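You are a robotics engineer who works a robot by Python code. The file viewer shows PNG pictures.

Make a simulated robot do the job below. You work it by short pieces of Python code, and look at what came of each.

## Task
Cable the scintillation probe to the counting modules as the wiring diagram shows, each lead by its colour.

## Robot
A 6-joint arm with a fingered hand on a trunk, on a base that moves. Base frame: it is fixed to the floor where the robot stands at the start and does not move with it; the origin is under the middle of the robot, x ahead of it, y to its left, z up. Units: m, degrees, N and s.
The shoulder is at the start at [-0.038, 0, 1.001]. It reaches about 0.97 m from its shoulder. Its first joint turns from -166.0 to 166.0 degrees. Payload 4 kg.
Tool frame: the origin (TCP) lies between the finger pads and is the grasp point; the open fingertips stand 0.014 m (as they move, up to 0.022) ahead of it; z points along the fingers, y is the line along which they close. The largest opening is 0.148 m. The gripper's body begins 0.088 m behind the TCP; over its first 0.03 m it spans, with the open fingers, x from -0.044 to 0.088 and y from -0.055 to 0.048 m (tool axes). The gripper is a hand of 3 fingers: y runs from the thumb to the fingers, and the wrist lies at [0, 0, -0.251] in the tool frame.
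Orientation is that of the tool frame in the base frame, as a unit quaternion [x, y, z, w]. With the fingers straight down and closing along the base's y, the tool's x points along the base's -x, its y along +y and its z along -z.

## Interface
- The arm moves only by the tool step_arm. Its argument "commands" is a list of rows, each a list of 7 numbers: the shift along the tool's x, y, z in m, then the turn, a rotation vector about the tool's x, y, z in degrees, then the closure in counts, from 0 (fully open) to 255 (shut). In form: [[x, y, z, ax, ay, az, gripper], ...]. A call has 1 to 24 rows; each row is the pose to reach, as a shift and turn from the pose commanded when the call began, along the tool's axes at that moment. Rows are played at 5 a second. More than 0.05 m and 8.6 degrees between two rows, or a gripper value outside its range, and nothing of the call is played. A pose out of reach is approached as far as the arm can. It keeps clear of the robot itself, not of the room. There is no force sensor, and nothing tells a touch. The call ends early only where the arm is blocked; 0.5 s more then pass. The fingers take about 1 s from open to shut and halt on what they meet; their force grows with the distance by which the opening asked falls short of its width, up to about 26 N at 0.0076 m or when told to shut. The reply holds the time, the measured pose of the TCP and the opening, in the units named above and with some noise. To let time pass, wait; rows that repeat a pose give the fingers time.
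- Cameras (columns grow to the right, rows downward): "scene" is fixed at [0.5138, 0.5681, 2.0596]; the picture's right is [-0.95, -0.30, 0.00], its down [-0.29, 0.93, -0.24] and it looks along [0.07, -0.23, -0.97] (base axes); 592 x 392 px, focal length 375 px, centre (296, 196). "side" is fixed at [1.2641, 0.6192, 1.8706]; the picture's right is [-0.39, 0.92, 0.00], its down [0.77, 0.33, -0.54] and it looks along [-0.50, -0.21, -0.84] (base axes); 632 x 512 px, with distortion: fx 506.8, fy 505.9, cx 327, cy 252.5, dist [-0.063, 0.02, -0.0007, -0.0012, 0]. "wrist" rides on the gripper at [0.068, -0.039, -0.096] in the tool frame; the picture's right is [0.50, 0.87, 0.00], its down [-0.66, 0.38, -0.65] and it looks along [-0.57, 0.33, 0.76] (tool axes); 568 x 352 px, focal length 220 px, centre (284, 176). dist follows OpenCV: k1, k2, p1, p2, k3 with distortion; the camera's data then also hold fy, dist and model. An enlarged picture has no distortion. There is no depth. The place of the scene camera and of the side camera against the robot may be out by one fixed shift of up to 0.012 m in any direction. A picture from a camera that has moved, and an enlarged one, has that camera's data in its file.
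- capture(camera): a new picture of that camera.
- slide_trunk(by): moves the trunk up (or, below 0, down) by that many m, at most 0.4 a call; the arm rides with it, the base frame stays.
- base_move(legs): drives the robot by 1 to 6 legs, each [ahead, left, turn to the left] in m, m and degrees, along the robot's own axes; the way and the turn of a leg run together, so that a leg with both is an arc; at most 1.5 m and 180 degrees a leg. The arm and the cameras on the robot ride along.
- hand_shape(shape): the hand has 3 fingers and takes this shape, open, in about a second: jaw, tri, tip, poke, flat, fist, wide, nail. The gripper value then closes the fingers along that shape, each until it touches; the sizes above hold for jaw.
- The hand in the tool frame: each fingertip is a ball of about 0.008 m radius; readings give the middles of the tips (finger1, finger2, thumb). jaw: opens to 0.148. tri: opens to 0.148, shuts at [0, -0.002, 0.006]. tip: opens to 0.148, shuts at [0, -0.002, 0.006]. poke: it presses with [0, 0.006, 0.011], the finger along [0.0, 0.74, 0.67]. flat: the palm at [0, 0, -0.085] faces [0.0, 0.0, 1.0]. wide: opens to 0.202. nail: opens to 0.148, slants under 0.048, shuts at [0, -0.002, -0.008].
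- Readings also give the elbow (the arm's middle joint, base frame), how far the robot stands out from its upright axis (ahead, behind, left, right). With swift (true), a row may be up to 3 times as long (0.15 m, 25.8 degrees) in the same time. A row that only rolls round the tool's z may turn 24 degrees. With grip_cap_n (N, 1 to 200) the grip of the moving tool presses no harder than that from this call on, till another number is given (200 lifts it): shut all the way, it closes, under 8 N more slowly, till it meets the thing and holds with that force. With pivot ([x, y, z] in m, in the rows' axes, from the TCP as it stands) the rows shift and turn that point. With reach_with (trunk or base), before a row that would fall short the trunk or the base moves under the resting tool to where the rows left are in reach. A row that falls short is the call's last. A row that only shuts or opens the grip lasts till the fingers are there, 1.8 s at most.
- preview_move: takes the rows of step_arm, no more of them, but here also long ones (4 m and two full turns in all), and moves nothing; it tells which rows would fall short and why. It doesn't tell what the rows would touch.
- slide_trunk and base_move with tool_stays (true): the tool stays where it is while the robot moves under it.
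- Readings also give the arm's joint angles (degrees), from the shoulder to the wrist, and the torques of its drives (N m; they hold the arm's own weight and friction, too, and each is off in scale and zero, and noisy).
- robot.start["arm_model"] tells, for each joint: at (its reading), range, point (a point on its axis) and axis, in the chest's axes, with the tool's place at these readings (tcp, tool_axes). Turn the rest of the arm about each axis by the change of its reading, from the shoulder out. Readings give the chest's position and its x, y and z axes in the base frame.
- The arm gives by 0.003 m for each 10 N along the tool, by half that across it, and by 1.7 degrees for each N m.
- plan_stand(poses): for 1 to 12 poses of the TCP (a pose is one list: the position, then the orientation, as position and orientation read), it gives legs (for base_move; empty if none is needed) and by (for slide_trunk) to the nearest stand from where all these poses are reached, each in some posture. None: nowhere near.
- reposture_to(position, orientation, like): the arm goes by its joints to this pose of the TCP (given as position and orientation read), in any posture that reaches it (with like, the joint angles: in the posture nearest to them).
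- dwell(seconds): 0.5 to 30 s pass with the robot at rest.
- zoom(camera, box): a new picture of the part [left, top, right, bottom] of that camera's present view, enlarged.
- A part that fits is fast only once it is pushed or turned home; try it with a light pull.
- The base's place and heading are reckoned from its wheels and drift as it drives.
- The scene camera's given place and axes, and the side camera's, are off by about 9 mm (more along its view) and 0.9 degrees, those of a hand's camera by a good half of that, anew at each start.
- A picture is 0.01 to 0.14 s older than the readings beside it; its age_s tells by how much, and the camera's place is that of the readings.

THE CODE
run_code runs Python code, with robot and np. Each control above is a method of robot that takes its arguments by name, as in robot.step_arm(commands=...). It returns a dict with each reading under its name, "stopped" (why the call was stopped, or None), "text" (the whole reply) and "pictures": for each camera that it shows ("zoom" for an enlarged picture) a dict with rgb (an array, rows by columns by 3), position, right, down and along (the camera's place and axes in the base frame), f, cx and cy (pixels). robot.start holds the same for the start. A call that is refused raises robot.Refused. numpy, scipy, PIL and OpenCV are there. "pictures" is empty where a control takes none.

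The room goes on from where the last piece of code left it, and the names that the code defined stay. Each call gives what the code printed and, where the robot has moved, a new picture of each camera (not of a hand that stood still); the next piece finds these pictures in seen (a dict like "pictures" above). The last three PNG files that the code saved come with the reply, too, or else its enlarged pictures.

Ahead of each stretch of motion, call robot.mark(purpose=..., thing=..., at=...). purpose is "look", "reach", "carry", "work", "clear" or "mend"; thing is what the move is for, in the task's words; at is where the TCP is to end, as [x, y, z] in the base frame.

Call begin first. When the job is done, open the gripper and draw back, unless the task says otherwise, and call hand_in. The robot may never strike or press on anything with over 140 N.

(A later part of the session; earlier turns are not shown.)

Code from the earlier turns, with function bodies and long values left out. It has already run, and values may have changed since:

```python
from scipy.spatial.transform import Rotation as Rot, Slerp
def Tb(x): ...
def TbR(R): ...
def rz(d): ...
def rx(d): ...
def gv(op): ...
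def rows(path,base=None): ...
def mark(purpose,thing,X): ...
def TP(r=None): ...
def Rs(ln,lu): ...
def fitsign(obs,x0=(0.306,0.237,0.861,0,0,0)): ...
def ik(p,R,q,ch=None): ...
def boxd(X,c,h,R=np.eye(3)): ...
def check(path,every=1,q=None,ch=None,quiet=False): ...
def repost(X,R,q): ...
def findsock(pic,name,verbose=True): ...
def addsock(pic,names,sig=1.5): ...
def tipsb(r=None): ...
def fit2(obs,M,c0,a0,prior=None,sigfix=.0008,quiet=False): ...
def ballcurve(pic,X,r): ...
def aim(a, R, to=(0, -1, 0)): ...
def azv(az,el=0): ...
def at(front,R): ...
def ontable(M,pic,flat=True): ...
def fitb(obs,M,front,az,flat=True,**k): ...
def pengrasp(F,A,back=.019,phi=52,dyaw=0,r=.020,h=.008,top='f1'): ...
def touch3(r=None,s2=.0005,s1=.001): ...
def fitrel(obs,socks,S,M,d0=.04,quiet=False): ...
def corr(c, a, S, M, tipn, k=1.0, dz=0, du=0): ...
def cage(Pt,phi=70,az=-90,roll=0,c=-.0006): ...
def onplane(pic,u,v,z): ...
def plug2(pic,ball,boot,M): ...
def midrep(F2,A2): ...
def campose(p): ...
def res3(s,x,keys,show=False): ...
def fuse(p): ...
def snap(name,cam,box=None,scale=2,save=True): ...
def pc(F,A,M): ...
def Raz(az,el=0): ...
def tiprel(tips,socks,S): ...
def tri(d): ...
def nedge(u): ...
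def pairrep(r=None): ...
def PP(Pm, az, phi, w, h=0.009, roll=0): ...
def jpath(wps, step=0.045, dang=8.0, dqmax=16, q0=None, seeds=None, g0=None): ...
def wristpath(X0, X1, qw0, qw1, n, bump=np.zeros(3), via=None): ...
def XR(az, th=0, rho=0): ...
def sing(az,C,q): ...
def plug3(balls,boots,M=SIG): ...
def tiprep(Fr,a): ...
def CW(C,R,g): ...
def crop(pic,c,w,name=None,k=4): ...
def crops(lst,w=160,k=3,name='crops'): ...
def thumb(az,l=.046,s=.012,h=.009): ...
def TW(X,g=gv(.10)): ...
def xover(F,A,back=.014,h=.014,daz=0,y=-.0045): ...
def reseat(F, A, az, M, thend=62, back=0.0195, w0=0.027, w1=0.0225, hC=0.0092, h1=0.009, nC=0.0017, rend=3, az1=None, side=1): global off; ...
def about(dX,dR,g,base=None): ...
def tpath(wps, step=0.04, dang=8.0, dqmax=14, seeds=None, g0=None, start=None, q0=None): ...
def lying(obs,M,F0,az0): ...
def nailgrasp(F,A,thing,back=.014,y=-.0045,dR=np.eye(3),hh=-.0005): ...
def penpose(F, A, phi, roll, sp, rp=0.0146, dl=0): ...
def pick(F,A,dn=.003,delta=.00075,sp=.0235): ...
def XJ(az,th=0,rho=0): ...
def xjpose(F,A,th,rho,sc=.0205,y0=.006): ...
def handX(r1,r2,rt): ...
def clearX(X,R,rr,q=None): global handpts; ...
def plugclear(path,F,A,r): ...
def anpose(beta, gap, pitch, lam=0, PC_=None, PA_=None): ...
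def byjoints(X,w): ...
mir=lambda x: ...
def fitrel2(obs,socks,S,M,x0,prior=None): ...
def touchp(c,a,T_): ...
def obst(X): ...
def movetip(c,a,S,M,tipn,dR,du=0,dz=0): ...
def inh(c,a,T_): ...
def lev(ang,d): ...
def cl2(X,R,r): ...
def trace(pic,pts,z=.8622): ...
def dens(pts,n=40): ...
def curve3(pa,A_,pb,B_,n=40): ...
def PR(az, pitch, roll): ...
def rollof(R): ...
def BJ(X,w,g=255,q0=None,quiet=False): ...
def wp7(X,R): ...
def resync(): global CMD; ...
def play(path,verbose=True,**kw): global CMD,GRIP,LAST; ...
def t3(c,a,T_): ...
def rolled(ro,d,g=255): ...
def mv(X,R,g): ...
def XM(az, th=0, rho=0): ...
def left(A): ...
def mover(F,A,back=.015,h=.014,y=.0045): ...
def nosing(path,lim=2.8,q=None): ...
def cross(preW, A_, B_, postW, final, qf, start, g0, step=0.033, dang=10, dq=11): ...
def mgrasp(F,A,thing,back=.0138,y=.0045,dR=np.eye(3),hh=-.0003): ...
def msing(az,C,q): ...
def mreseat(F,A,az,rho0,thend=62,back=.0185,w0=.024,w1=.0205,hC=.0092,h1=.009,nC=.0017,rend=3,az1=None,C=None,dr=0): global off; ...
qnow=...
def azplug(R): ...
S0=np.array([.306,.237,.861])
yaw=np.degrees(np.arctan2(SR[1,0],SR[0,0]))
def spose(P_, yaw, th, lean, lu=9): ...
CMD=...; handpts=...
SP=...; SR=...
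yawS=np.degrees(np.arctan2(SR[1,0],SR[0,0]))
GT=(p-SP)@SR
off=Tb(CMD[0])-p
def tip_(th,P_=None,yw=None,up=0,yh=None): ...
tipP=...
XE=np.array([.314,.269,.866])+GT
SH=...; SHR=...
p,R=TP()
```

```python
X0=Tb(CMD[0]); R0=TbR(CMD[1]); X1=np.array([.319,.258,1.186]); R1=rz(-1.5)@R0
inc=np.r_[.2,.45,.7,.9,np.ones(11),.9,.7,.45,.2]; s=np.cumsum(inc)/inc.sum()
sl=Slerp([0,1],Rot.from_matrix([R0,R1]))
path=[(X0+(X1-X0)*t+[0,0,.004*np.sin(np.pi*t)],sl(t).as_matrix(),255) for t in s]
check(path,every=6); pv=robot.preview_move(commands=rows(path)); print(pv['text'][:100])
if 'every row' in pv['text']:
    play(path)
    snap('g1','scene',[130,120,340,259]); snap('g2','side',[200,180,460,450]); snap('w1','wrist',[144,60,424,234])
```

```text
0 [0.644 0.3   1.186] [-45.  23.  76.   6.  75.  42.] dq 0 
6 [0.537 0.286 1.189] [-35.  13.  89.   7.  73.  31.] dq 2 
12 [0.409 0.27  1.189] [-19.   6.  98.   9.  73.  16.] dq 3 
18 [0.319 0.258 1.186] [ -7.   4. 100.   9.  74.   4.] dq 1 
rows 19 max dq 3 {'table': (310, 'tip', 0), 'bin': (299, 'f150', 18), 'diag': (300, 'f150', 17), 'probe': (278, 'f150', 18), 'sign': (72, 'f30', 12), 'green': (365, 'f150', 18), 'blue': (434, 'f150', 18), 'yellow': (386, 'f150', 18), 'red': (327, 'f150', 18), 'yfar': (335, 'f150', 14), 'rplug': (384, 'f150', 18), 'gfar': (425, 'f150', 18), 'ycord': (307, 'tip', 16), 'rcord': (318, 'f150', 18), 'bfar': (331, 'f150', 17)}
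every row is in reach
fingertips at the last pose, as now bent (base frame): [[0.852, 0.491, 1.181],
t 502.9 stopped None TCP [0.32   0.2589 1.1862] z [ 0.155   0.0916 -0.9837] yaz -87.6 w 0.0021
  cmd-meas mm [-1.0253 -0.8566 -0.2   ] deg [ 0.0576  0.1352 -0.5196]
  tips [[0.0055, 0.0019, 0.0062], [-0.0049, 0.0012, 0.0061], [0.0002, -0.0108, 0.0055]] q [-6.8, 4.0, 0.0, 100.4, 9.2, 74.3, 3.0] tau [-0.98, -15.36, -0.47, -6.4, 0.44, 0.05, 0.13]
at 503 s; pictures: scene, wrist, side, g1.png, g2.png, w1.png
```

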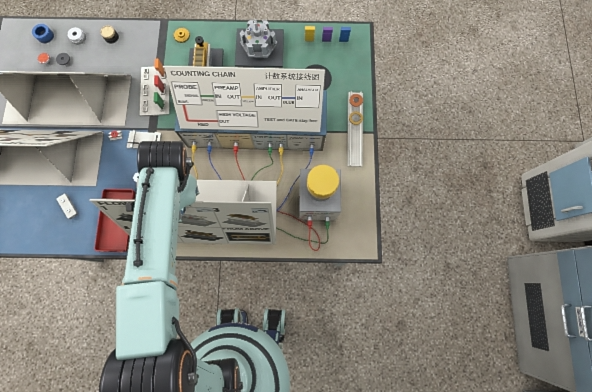

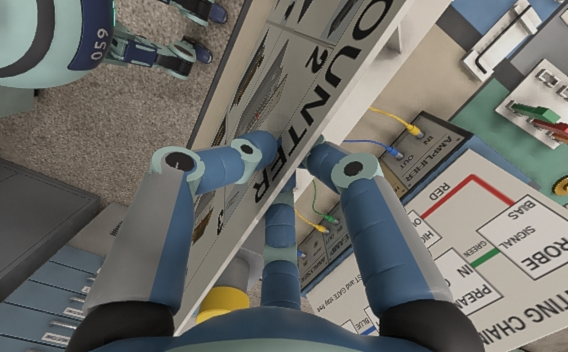

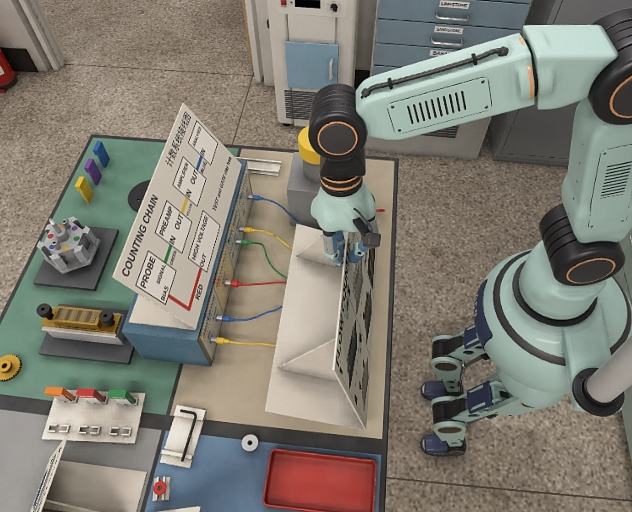

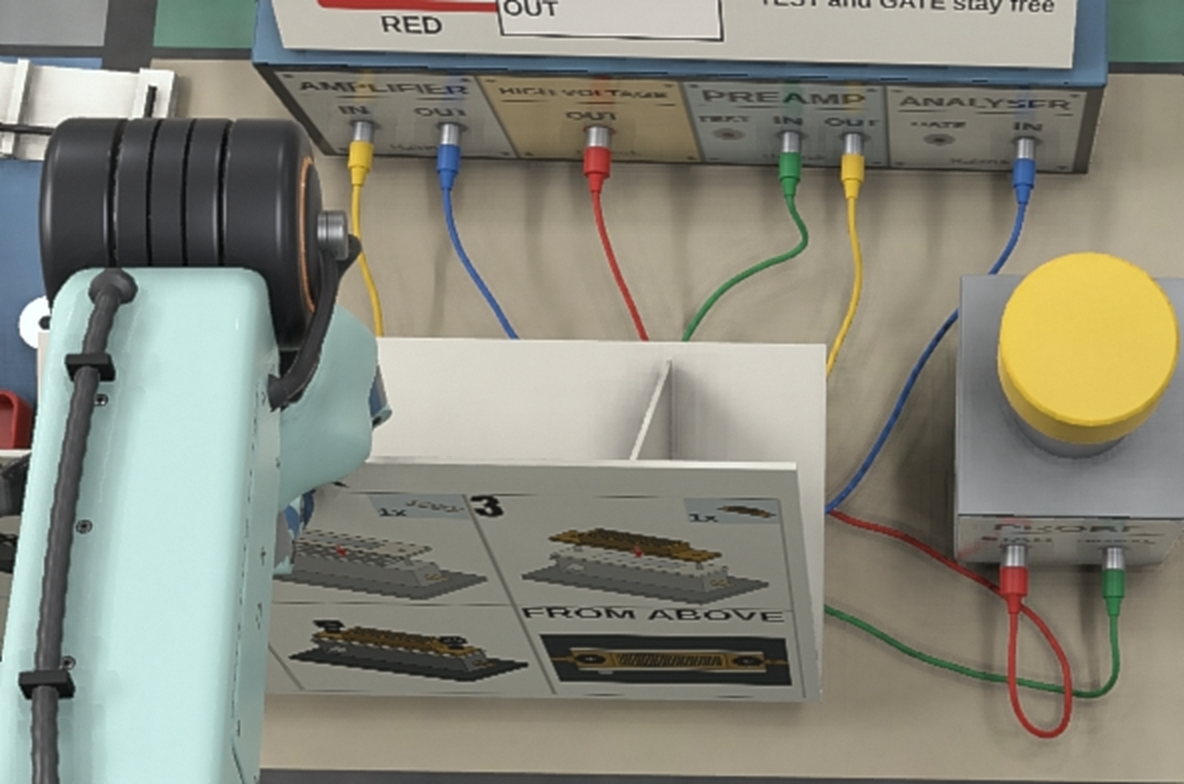

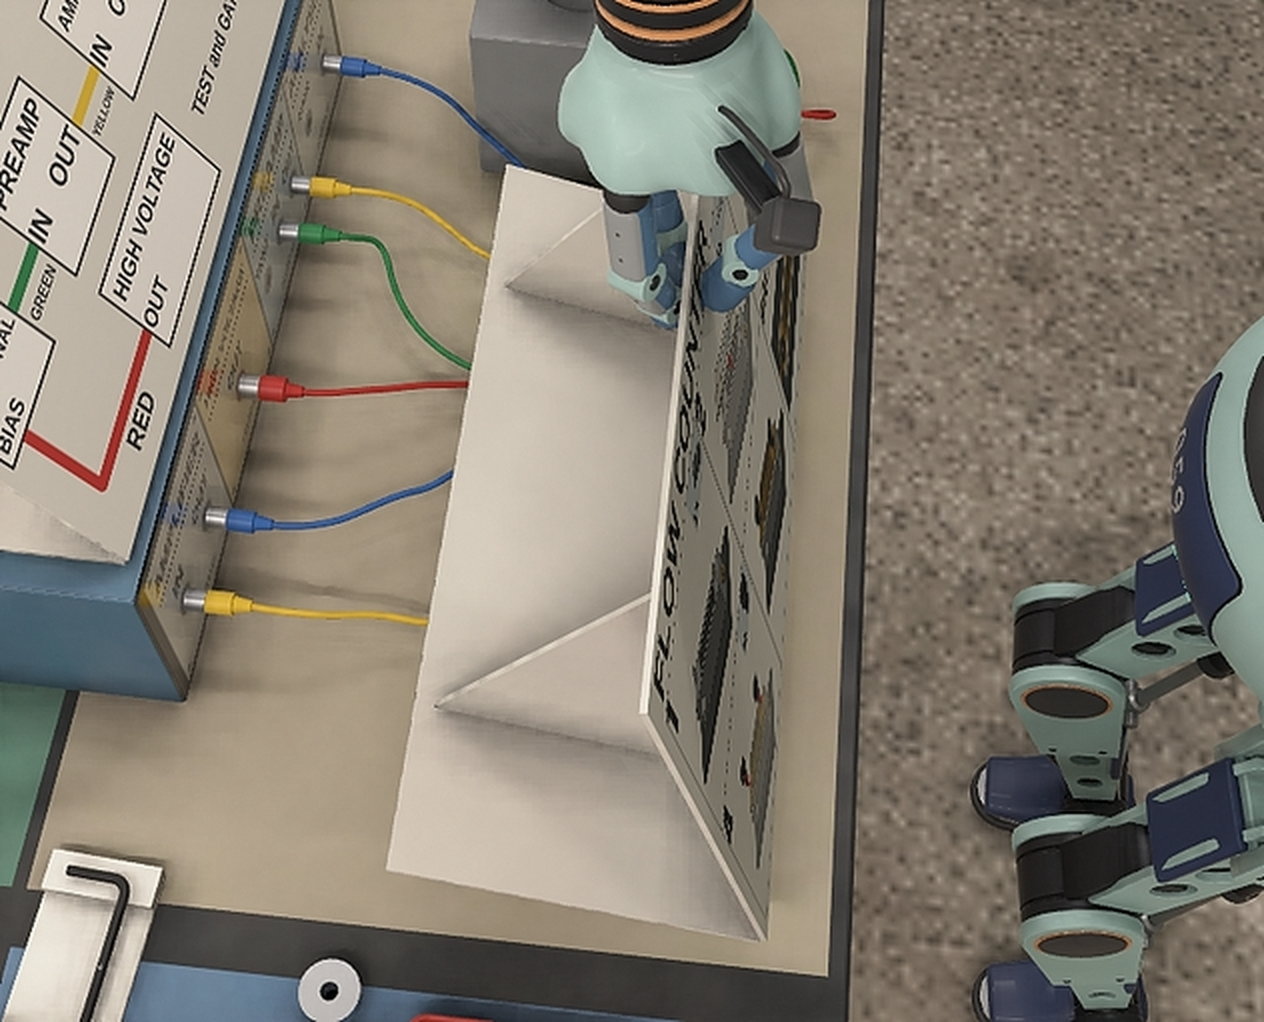

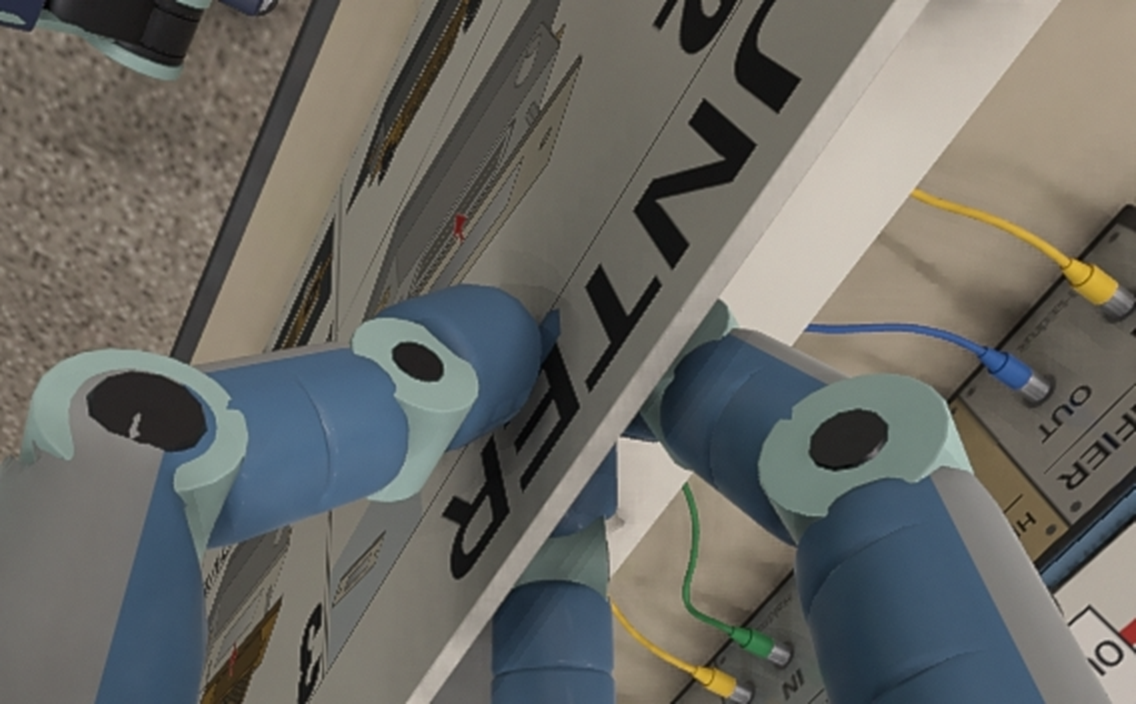

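```python
SH,SHR=fitsign([('g1','tn',795,469),('g1','fn',827,344),('g1','bn',822,701),('g1','g1',671,360),('g2','tf',648,713),('g2','ff',387,868),('g2','bf',767,939),('g2','fn',508,165),('g2','g1',505,287),('g2','g2',435,707)],(.316,.32,.91,-17,0,0))
p,R=TP(); GT=(p-SH)@SHR; print('TCP in sign',GT,'front edge - TCP',SH-p); off=Tb(CMD[0])-p; print(off)
```

```text
sign [  0.3156   0.3221   0.9088 -17.4299  -0.3688   0.567 ] res mm [-0.9 -0.3 -0.6  1.1 -0.1 -1.5 -0.9  1.3 -0.2 -0.3  1.5 -0.3 -2.1 -0.3 -0.5  0.8 -0.3  0.   1.2 -1.7]
tf [0.5233 0.2613 1.2055]
tn [0.1054 0.2571 1.2028]
bf [0.5246 0.3251 0.913 ]
bn [0.1066 0.321  0.9103]
ff [0.526  0.1435 0.9689]
fn [0.1081 0.1394 0.9662]
g1 [0.1916 0.1498 0.9638]
g2 [0.4424 0.1522 0.9654]
TCP in sign [ 0.0054 -0.1436  0.2454] front edge - TCP [-0.0043  0.0635 -0.2772]
[-0.0009 -0.0007  0.0001]
at 503 s; pictures: none, as the robot has not moved
```

```python
snap('g3','side',[225,420,285,469]); snap('g4','scene',[115,162,165,195])
print(onplane('g2',329,991,.87),onplane('g2',329,991,.89))
```

```text
[0.5644 0.1097 0.87  ] [0.5684 0.1129 0.89  ]
at 503 s; pictures: g3.png, g4.png
```

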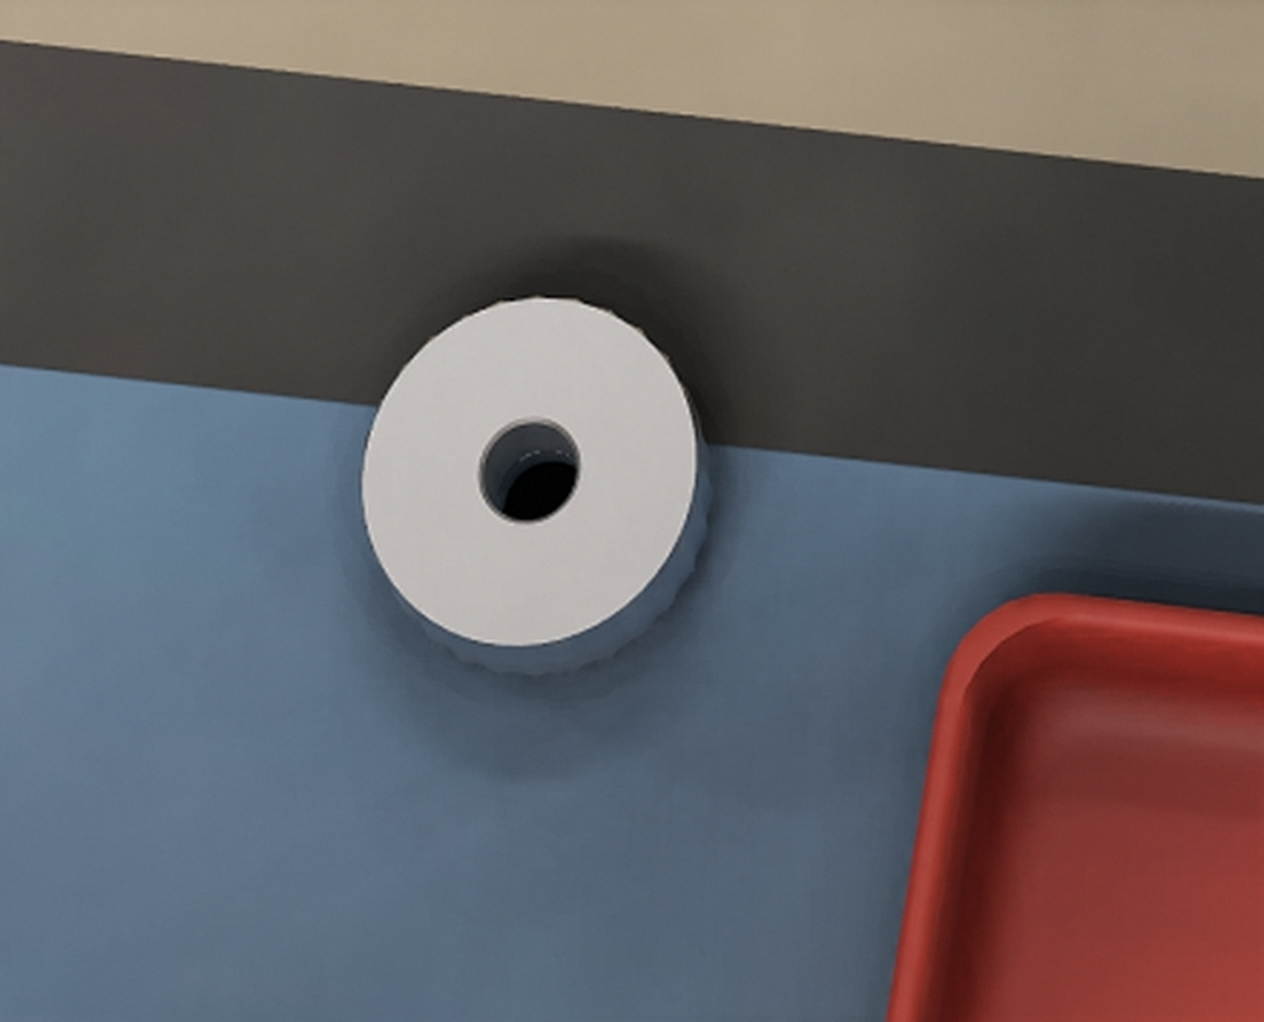

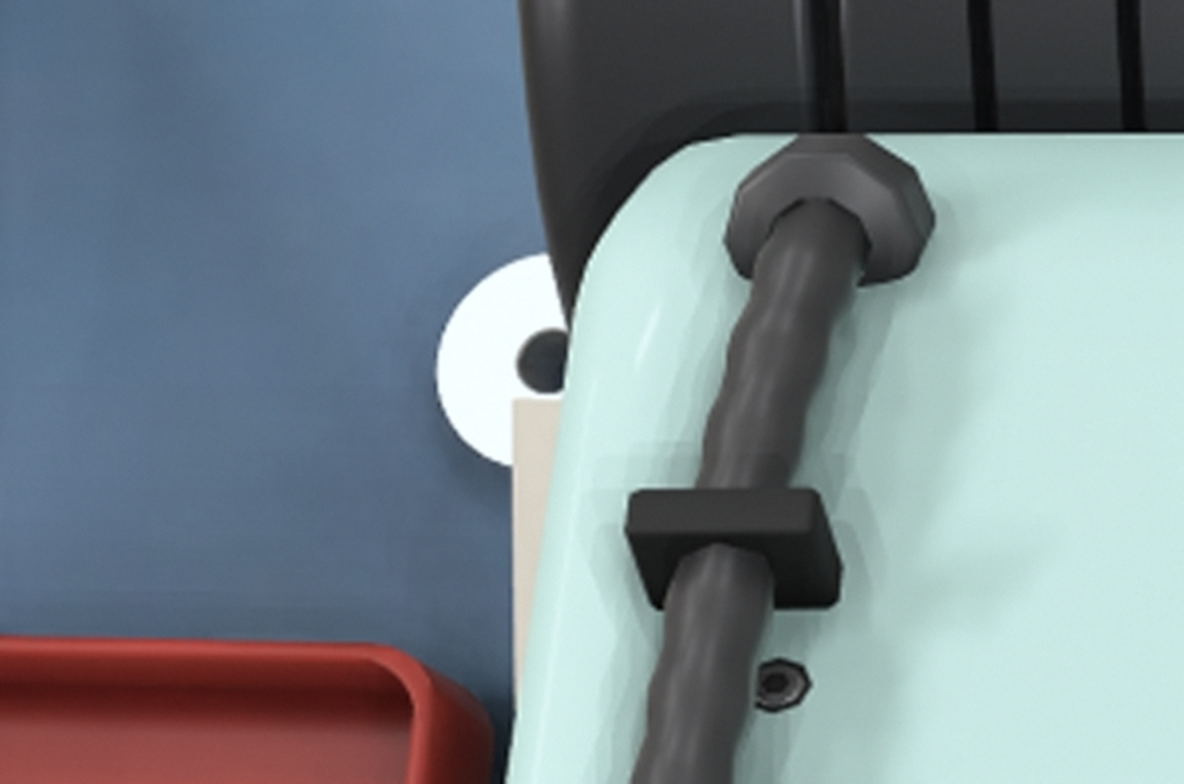

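```python
yh=yaw-1.5
def land(th,nF,zF,uF=.3165):
    return (np.array([uF,nF,zF])+rx(-th)@GT+off, rz(yh)@Rs(5+(17.4-th)*.85,9),255)
prof=[(17.4,.3215,.903),(17.4,.32,.892),(17.4,.318,.879),(17.4,.316,.869),(17.2,.314,.863),(16,.312,.861),(14,.309,.861),(12,.305,.861),(10,.300,.861),(8.3,.295,.861),(6.8,.289,.8615),(5.6,.284,.862),(5,.281,.862)]
path=[land(*x) for x in prof]
check(path,every=4); pv=robot.preview_move(commands=rows(path)); print(pv['text'][:100])
if 'every row' in pv['text']:
    play(path)
    snap('g1','scene',[130,120,340,259]); snap('g2','side',[190,180,450,450]); snap('w1','wrist',[144,60,424,234])
```

```text
0 [0.321 0.257 1.18 ] [ -7.   4. 101.   9.  73.   4.] dq 1 
4 [0.321 0.249 1.14 ] [ -7.   7. 104.  10.  68.   2.] dq 1 
8 [0.321 0.201 1.128] [-6. 19. 89. 10. 77.  3.] dq 4 
12 [0.321 0.159 1.119] [-5. 29. 75. 10. 85.  3.] dq 2 
rows 13 max dq 4 {'table': (242, 'tip', 12), 'bin': (177, 'f150', 12), 'diag': (176, 'f150', 12), 'probe': (256, 'f150', 9), 'sign': (70, 'f30', 7), 'green': (266, 'f150', 12), 'blue': (355, 'f150', 12), 'yellow': (291, 'f150', 12), 'red': (219, 'f150', 12), 'yfar': (224, 'f30', 12), 'rplug': (350, 'f150', 7), 'gfar': (394, 'f150', 8), 'ycord': (213, 'tip', 12), 'rcord': (218, 'f150', 12), 'bfar': (218, 'f150', 12)}
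every row is in reach
fingertips at the last pose, as now bent (base frame): [[0.884, 0.398, 1.114],
t 505.9 stopped None TCP [0.3208 0.1608 1.1196] z [ 0.1508  0.2674 -0.9517] yaz -88.0 w 0.0021
  cmd-meas mm [ 0.2606 -2.0899 -0.5683] deg [ 0.149   0.2115 -0.0725]
  tips [[0.003, 0.002, 0.0051], [-0.0043, 0.0011, 0.0063], [0.0002, -0.0108, 0.0055]] q [-5.0, 28.6, 0.0, 75.8, 9.8, 84.8, 3.2] tau [-0.9, -23.37, -0.33, -6.15, 0.48, 0.25, 0.02]
at 506 s; pictures: scene, wrist, side, g1.png, g2.png, w1.png
```

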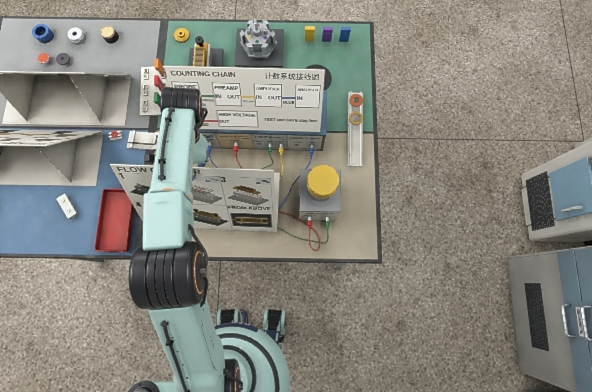

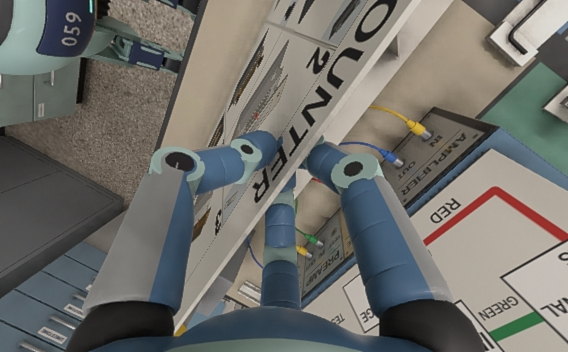

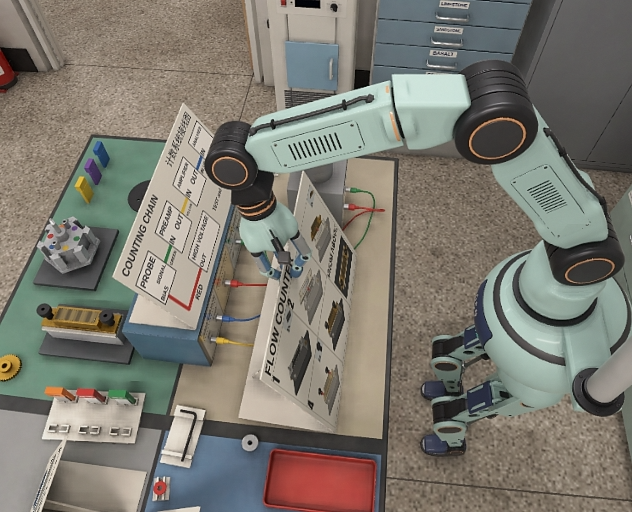

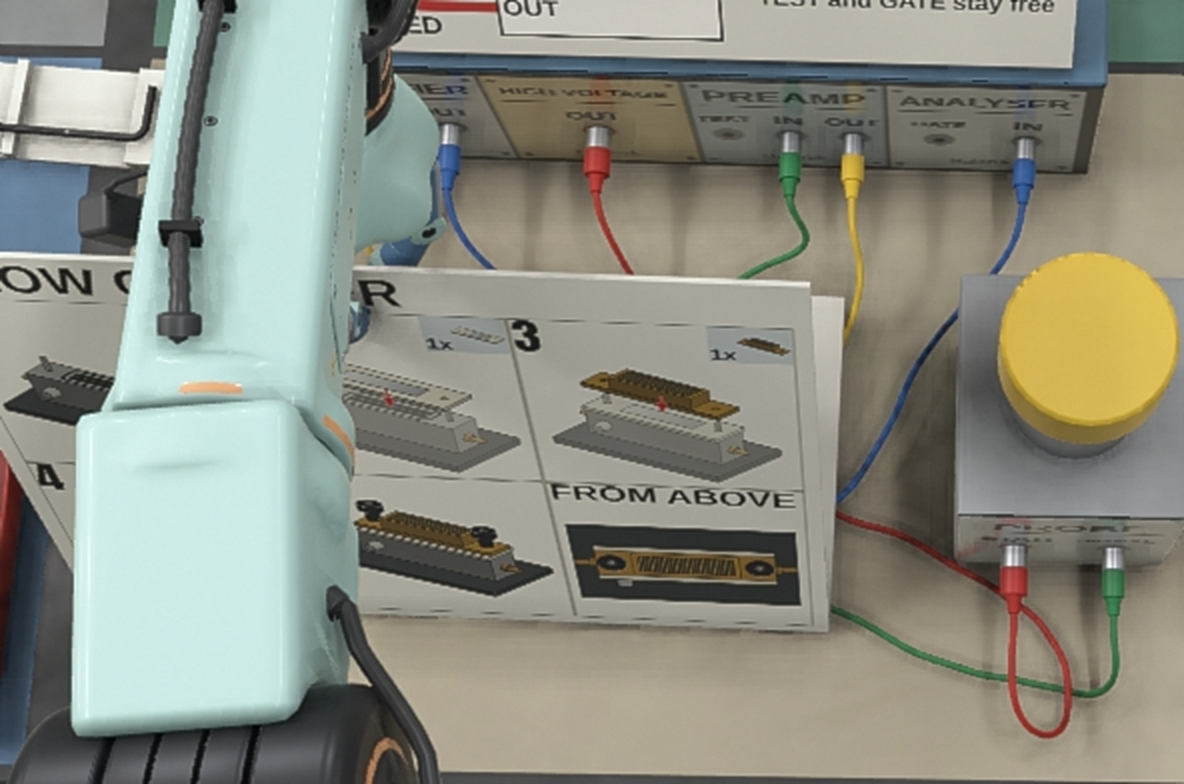

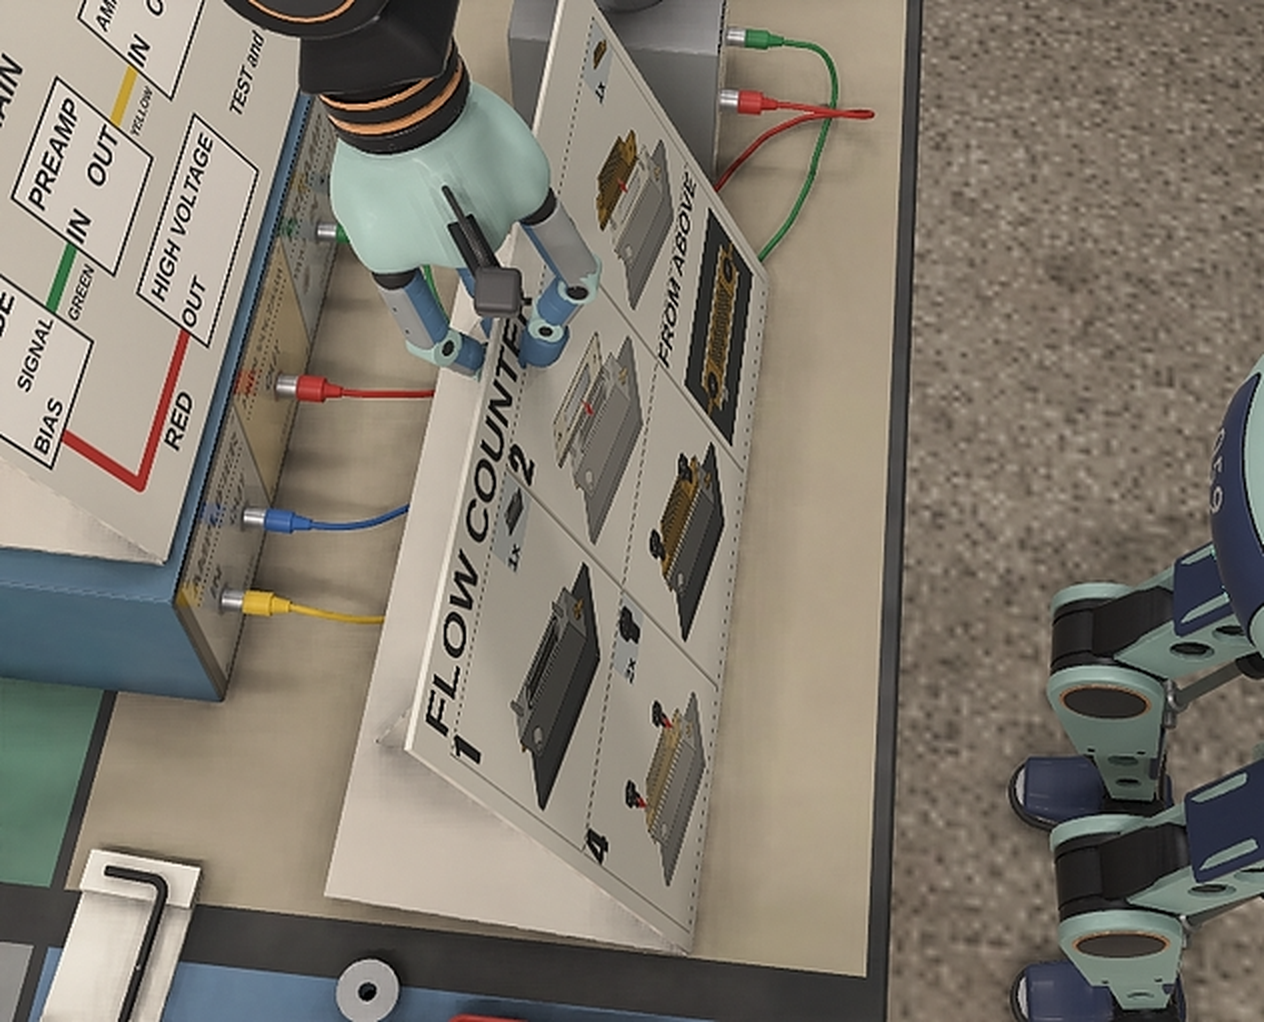

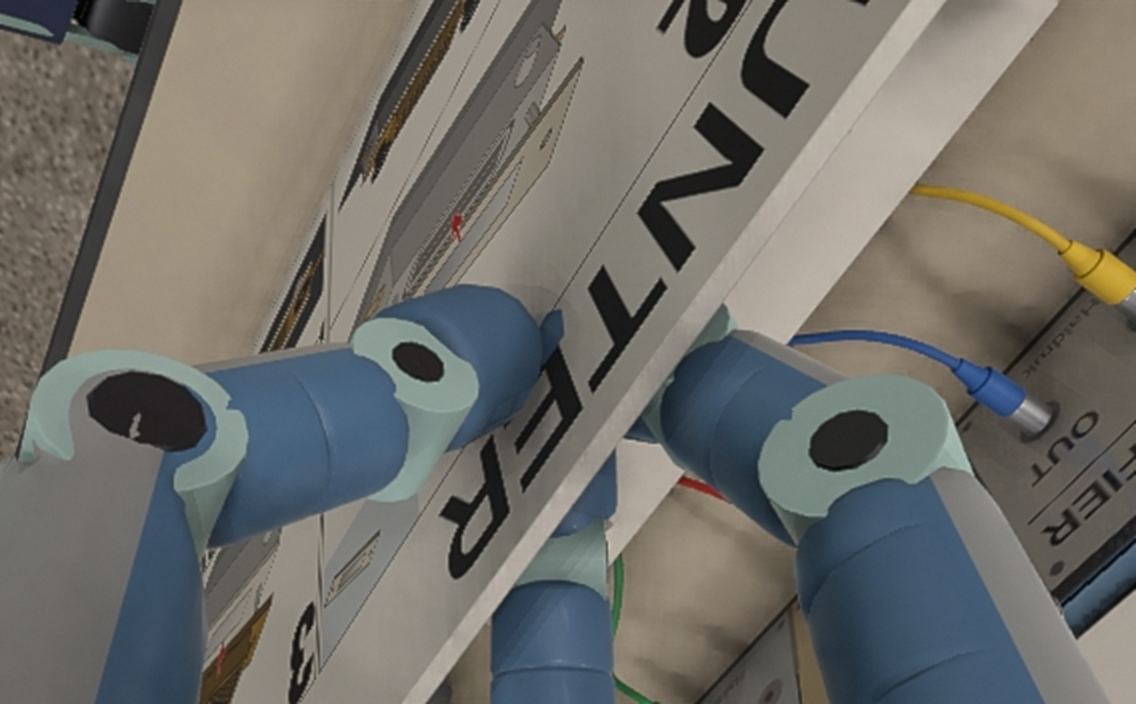

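```python
SH,SHR=fitsign([('g1','tn',811,289),('g1','fn',845,298),('g1','bn',829,631),('g2','tf',414,752),('g2','ff',326,893),('g2','bf',690,950),('g2','bn',768,273),('g2','g2',378,742)],(.316,.28,.862,-5,0,0))
p,R=TP(); print('TCP in sign',(p-SH)@SHR)
```

```text
sign [ 0.3144  0.2738  0.8598 -6.69    0.8161 -0.9832] res mm [-2.4 -0.6  0.2  0.4  0.8 -0.6 -0.1 -1.   0.9 -0.5 -0.4  0.2 -0.6  2.4  1.1 -1.7]
tf [0.5253 0.1533 1.1353]
tn [0.1074 0.1605 1.1412]
bf [0.5234 0.2706 0.8598]
bn [0.1055 0.2777 0.8657]
ff [0.5205 0.0818 0.8809]
fn [0.1026 0.0889 0.8869]
g1 [0.1863 0.0974 0.8845]
g2 [0.437  0.0931 0.881 ]
TCP in sign [ 0.0051 -0.1428  0.2448]
at 506 s; pictures: none, as the robot has not moved
```

```python
GT=(p-SH)@SHR; off=Tb(CMD[0])-p
def land(th,nF,zF,uF=.3155):
    return (np.array([uF,nF,zF])+rx(-th)@GT+off+[.002,0,0], rz(yh+.5)@Rs(15.5+(6.7-th)*.85,9),255)
path=[land(*x) for x in ((6,.2738,.86),(4.8,.2735,.8607),(3.5,.273,.8616),(2.3,.2725,.8627),(1.3,.272,.8637),(.9,.272,.864))]
print([w[0].round(4) for w in path], Tb(CMD[0]))
pv=robot.preview_move(commands=rows(path)); print(pv['text'][:100])
if 'every row' in pv['text']:
    play(path)
    snap('g1','scene',[130,120,340,259]); snap('g2','side',[190,180,450,450]); snap('w1','wrist',[244,40,524,214])
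```

```text
[array([0.3224, 0.1557, 1.118 ]), array([0.3224, 0.15  , 1.1162]), array([0.3224, 0.1437, 1.1142]), array([0.3224, 0.138 , 1.1126]), array([0.3224, 0.1331, 1.1112]), array([0.3224, 0.1314, 1.1106])] [0.321  0.1587 1.119 ]
every row is in reach
fingertips at the last pose, as now bent (base frame): [[0.892, 0.373, 1.106],
t 507.4 stopped None TCP [0.3227 0.1333 1.1122] z [ 0.1417  0.3484 -0.9266] yaz -87.5 w 0.0021
  cmd-meas mm [-0.2997 -1.9619 -1.6166] deg [ 0.1791  0.0317 -0.1176]
  tips [[0.003, 0.002, 0.0051], [-0.0043, 0.0011, 0.0063], [0.0002, -0.0108, 0.0055]] q [-4.8, 37.6, 0.0, 62.2, 9.9, 94.3, 4.2] tau [-0.52, -24.68, -0.25, -5.22, 0.2, 0.16, 0.03]
at 507 s; pictures: scene, wrist, side, g1.png, g2.png, w1.png
```

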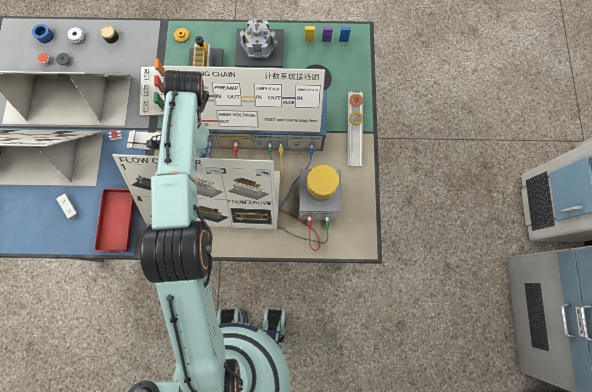

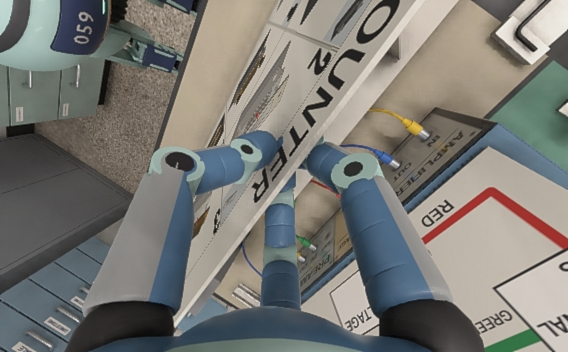

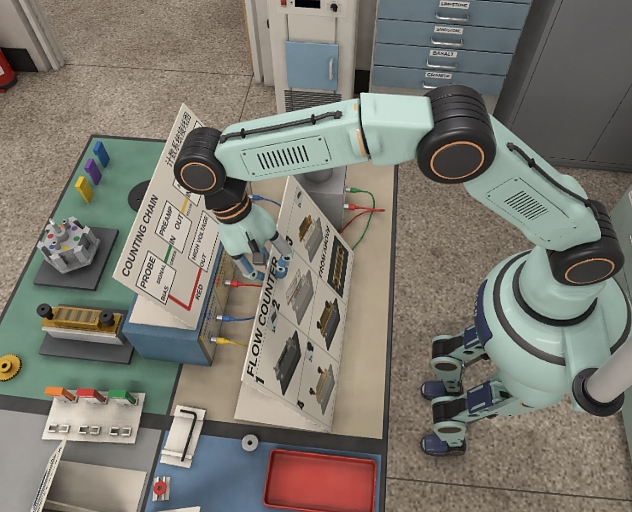

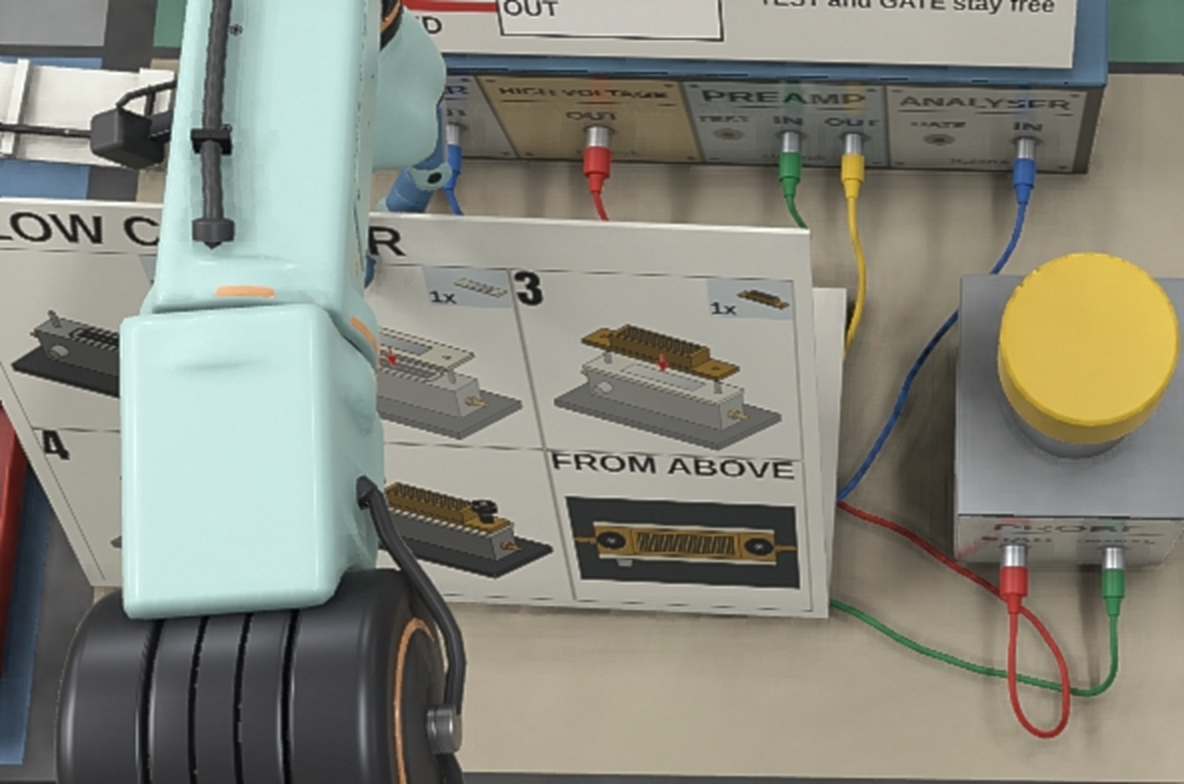

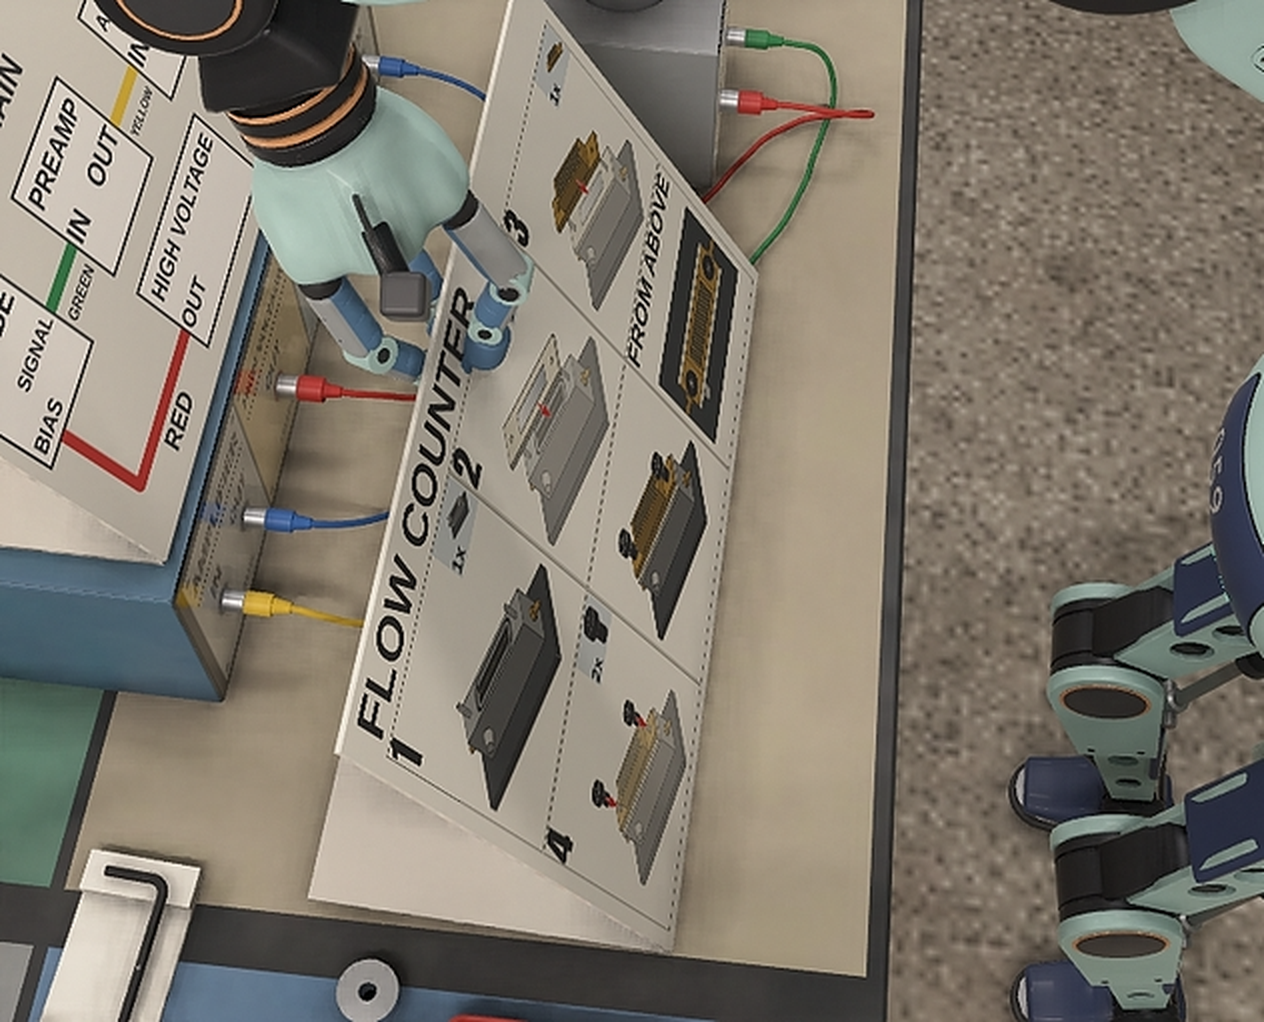

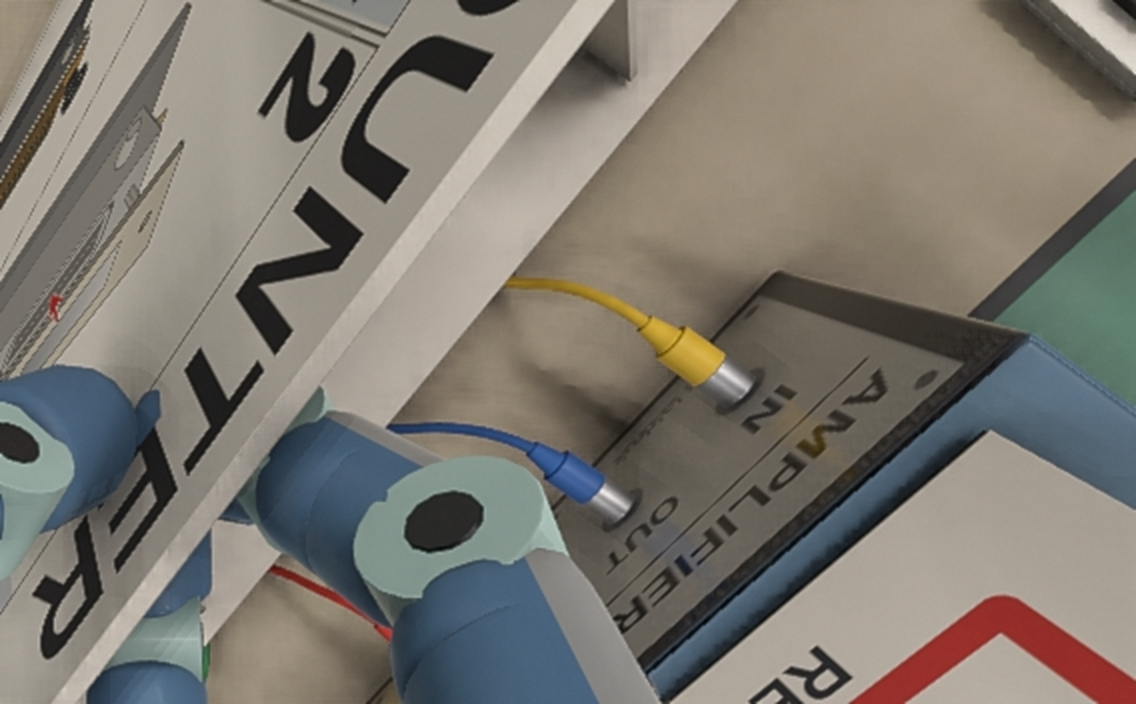

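```python
SH,SHR=fitsign([('g1','tn',809,235),('g1','fn',847,290),('g1','bn',827,617),('g1','bf',92,586),('g2','tf',342,753),('g2','ff',309,898),('g2','bf',672,950),('g2','bn',757,268)],(.316,.27,.862,-2,0,0))
p,R=TP(); print('TCP in sign',(p-SH)@SHR, 'shift',SH-S0)
```

```text
sign [ 0.3162  0.2665  0.8662 -2.3842  1.1582 -1.3562] res mm [-2.5 -0.9 -0.7  0.1  0.1 -0.1  1.1 -0.7  0.2 -1.3  1.1 -1.4  0.  -0.3  0.3  2.4]
tf [0.5273 0.124  1.1308]
tn [0.1095 0.1339 1.1393]
bf [0.5251 0.2617 0.8649]
bn [0.1073 0.2715 0.8734]
ff [0.5208 0.0718 0.8718]
fn [0.103  0.0817 0.8803]
g1 [0.1868 0.0897 0.8782]
g2 [0.4375 0.0838 0.8731]
TCP in sign [ 0.0046 -0.1435  0.2404] shift [0.0102 0.0295 0.0052]
at 507 s; pictures: none, as the robot has not moved
```

```python
SP,SR=SH-[0,0,.002],SHR
X0=Tb(CMD[0]); R0=TbR(CMD[1])
op=[(X0+[0,-.001,0],R0,gv(.012)),(X0+[0,-.003,-.001],R0,gv(.028)),(X0+[0,-.006,0],R0,gv(.05)),(X0+[0,-.009,.004],R0,gv(.066))]
XF=np.array([.30,.36,1.24]); RF=rz(yh)@Rs(-6,4)
qo,_=ik(op[-1][0],R0,qnow())
up=tpath([(X0+[0,-.02,.035],rz(yh)@Rs(16,9),gv(.08)),(X0+[-.001,-.005,.08],rz(yh)@Rs(9,8),gv(.1)),(X0+[-.008,.09,.125],rz(yh)@Rs(1,6),gv(.13)),(XF,RF,0)],step=.035,dang=7,dqmax=10,start=op[-1][:2],q0=qo,g0=gv(.066))
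path=op+up; check(path,every=3)
for X_,R_,g in path[:9]:
    w=.148*(1-g/255); H_,Rr,Nm=handpts(.008+w/2); d=boxd((X_+[0,.002,.001]+H_@R_.T-SP)@SR,np.array([0,-.076,.132]),np.array([.209,.002,.152]),rx(29.6))-Rr
    print(X_.round(3),{n:round(1e3*min(d[i] for i,m in enumerate(Nm) if m==n)) for n in ('tip','f30','f150','f270','palm')})
print(robot.preview_move(commands=rows(path))['text'][:100])
```

```text
0 [0.322 0.13  1.111] [-5. 38. 61. 10. 95.  4.] dq 1 
3 [0.322 0.122 1.115] [-5. 40. 58. 10. 97.  5.] dq 2 
6 [0.321 0.127 1.192] [-6. 28. 64.  8. 91.  5.] dq 7 
9 [0.315 0.214 1.235] [-7.  7. 88.  6. 80.  6.] dq 8 
12 [0.305 0.312 1.24 ] [-10. -11. 108.   3.  73.   8.] dq 6 
14 [0.3  0.36 1.24] [-12. -20. 117.   2.  71.  10.] dq 3 
rows 15 max dq 8 {'table': (227, 'tip', 2), 'bin': (132, 'f150', 3), 'diag': (127, 'f150', 4), 'probe': (249, 'f150', 10), 'sign': (-7, 'tip', 0), 'green': (228, 'f150', 3), 'blue': (323, 'f150', 3), 'yellow': (253, 'f150', 3), 'red': (182, 'f150', 3), 'yfar': (193, 'tip', 3), 'rplug': (346, 'f150', 3), 'gfar': (387, 'f150', 3), 'ycord': (189, 'tip', 2), 'rcord': (185, 'f150', 3), 'bfar': (188, 'tip', 2)}
[0.322 0.13  1.111] {'tip': -2, 'f30': 1, 'f150': 4, 'f270': 1, 'palm': 57}
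[0.322 0.128 1.11 ] {'tip': 4, 'f30': 7, 'f150': 11, 'f270': 6, 'palm': 57}
[0.322 0.125 1.111] {'tip': 13, 'f30': 14, 'f150': 19, 'f270': 15, 'palm': 59}
[0.322 0.122 1.115] {'tip': 18, 'f30': 18, 'f150': 25, 'f270': 22, 'palm': 63}
[0.322 0.115 1.129] {'tip': 20, 'f30': 21, 'f150': 27, 'f270': 25, 'palm': 79}
[0.322 0.114 1.162] {'tip': 27, 'f30': 35, 'f150': 29, 'f270': 47, 'palm': 109}
[0.321 0.127 1.192] {'tip': 40, 'f30': 56, 'f150': 43, 'f270': 81, 'palm': 137}
[0.32  0.152 1.212] {'tip': 54, 'f30': 72, 'f150': 56, 'f270': 115, 'palm': 157}
[0.317 0.182 1.227] {'tip': 71, 'f30': 90, 'f150': 72, 'f270': 149, 'palm': 174}
every row is in reach
fingertips at the last pose, as now bent (base frame): [[0.802, 0.581, 1.235],
at 507 s; pictures: scene, wrist, side
```

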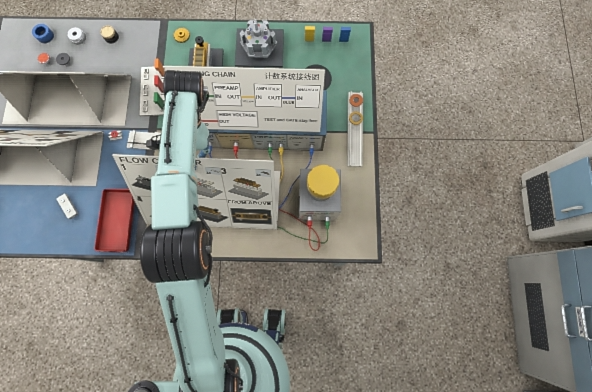

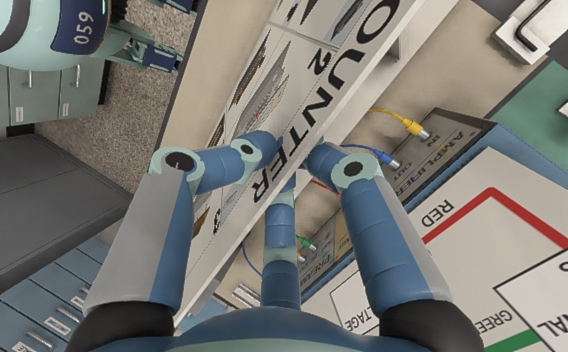

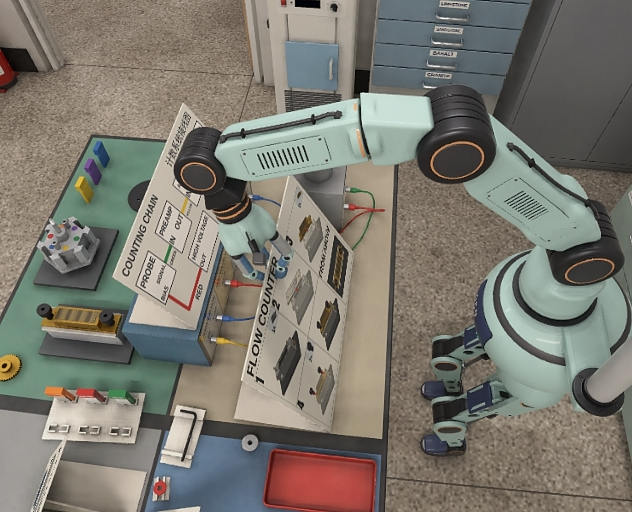

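```python
XF=np.array([.315,.305,1.235]); RF=rz(yh)@Rs(-3,5)
up=tpath([(X0+[0,-.02,.035],rz(yh)@Rs(16,9),gv(.08)),(X0+[-.001,-.005,.08],rz(yh)@Rs(9,8),gv(.1)),(X0+[-.004,.075,.118],rz(yh)@Rs(2,6),gv(.13)),(XF,RF,0)],step=.035,dang=7,dqmax=10,start=op[-1][:2],q0=qo,g0=gv(.066))
path=op+up; pv=robot.preview_move(commands=rows(path)); print(pv['text'][:30])
if 'every row' in pv['text']:
    mark('clear','FLOW COUNTER sign',XF); play(path)
    snap('g1','scene',[100,120,345,282]); snap('g2','side',[190,160,450,450]); snap('g3','side',[195,180,315,360])
```

```text
every row is in reach
fingerti
t 511.1 stopped None TCP [0.3144 0.3049 1.2358] z [ 0.094  -0.0507 -0.9943] yaz -87.8 w 0.1481
  cmd-meas mm [ 0.567   0.0693 -0.8   ] deg [ 0.1126  0.2828 -0.308 ]
  tips [[0.0703, 0.0409, 0.0061], [-0.0706, 0.0411, 0.0063], [0.0003, -0.0822, 0.0059]] q [-10.7, -9.4, 0.0, 107.3, 3.9, 72.5, 8.3] tau [-0.34, -10.04, -0.25, -5.73, 0.38, 0.03, 0.01]
at 511 s; pictures: scene, wrist, side, g1.png, g2.png, g3.png
```

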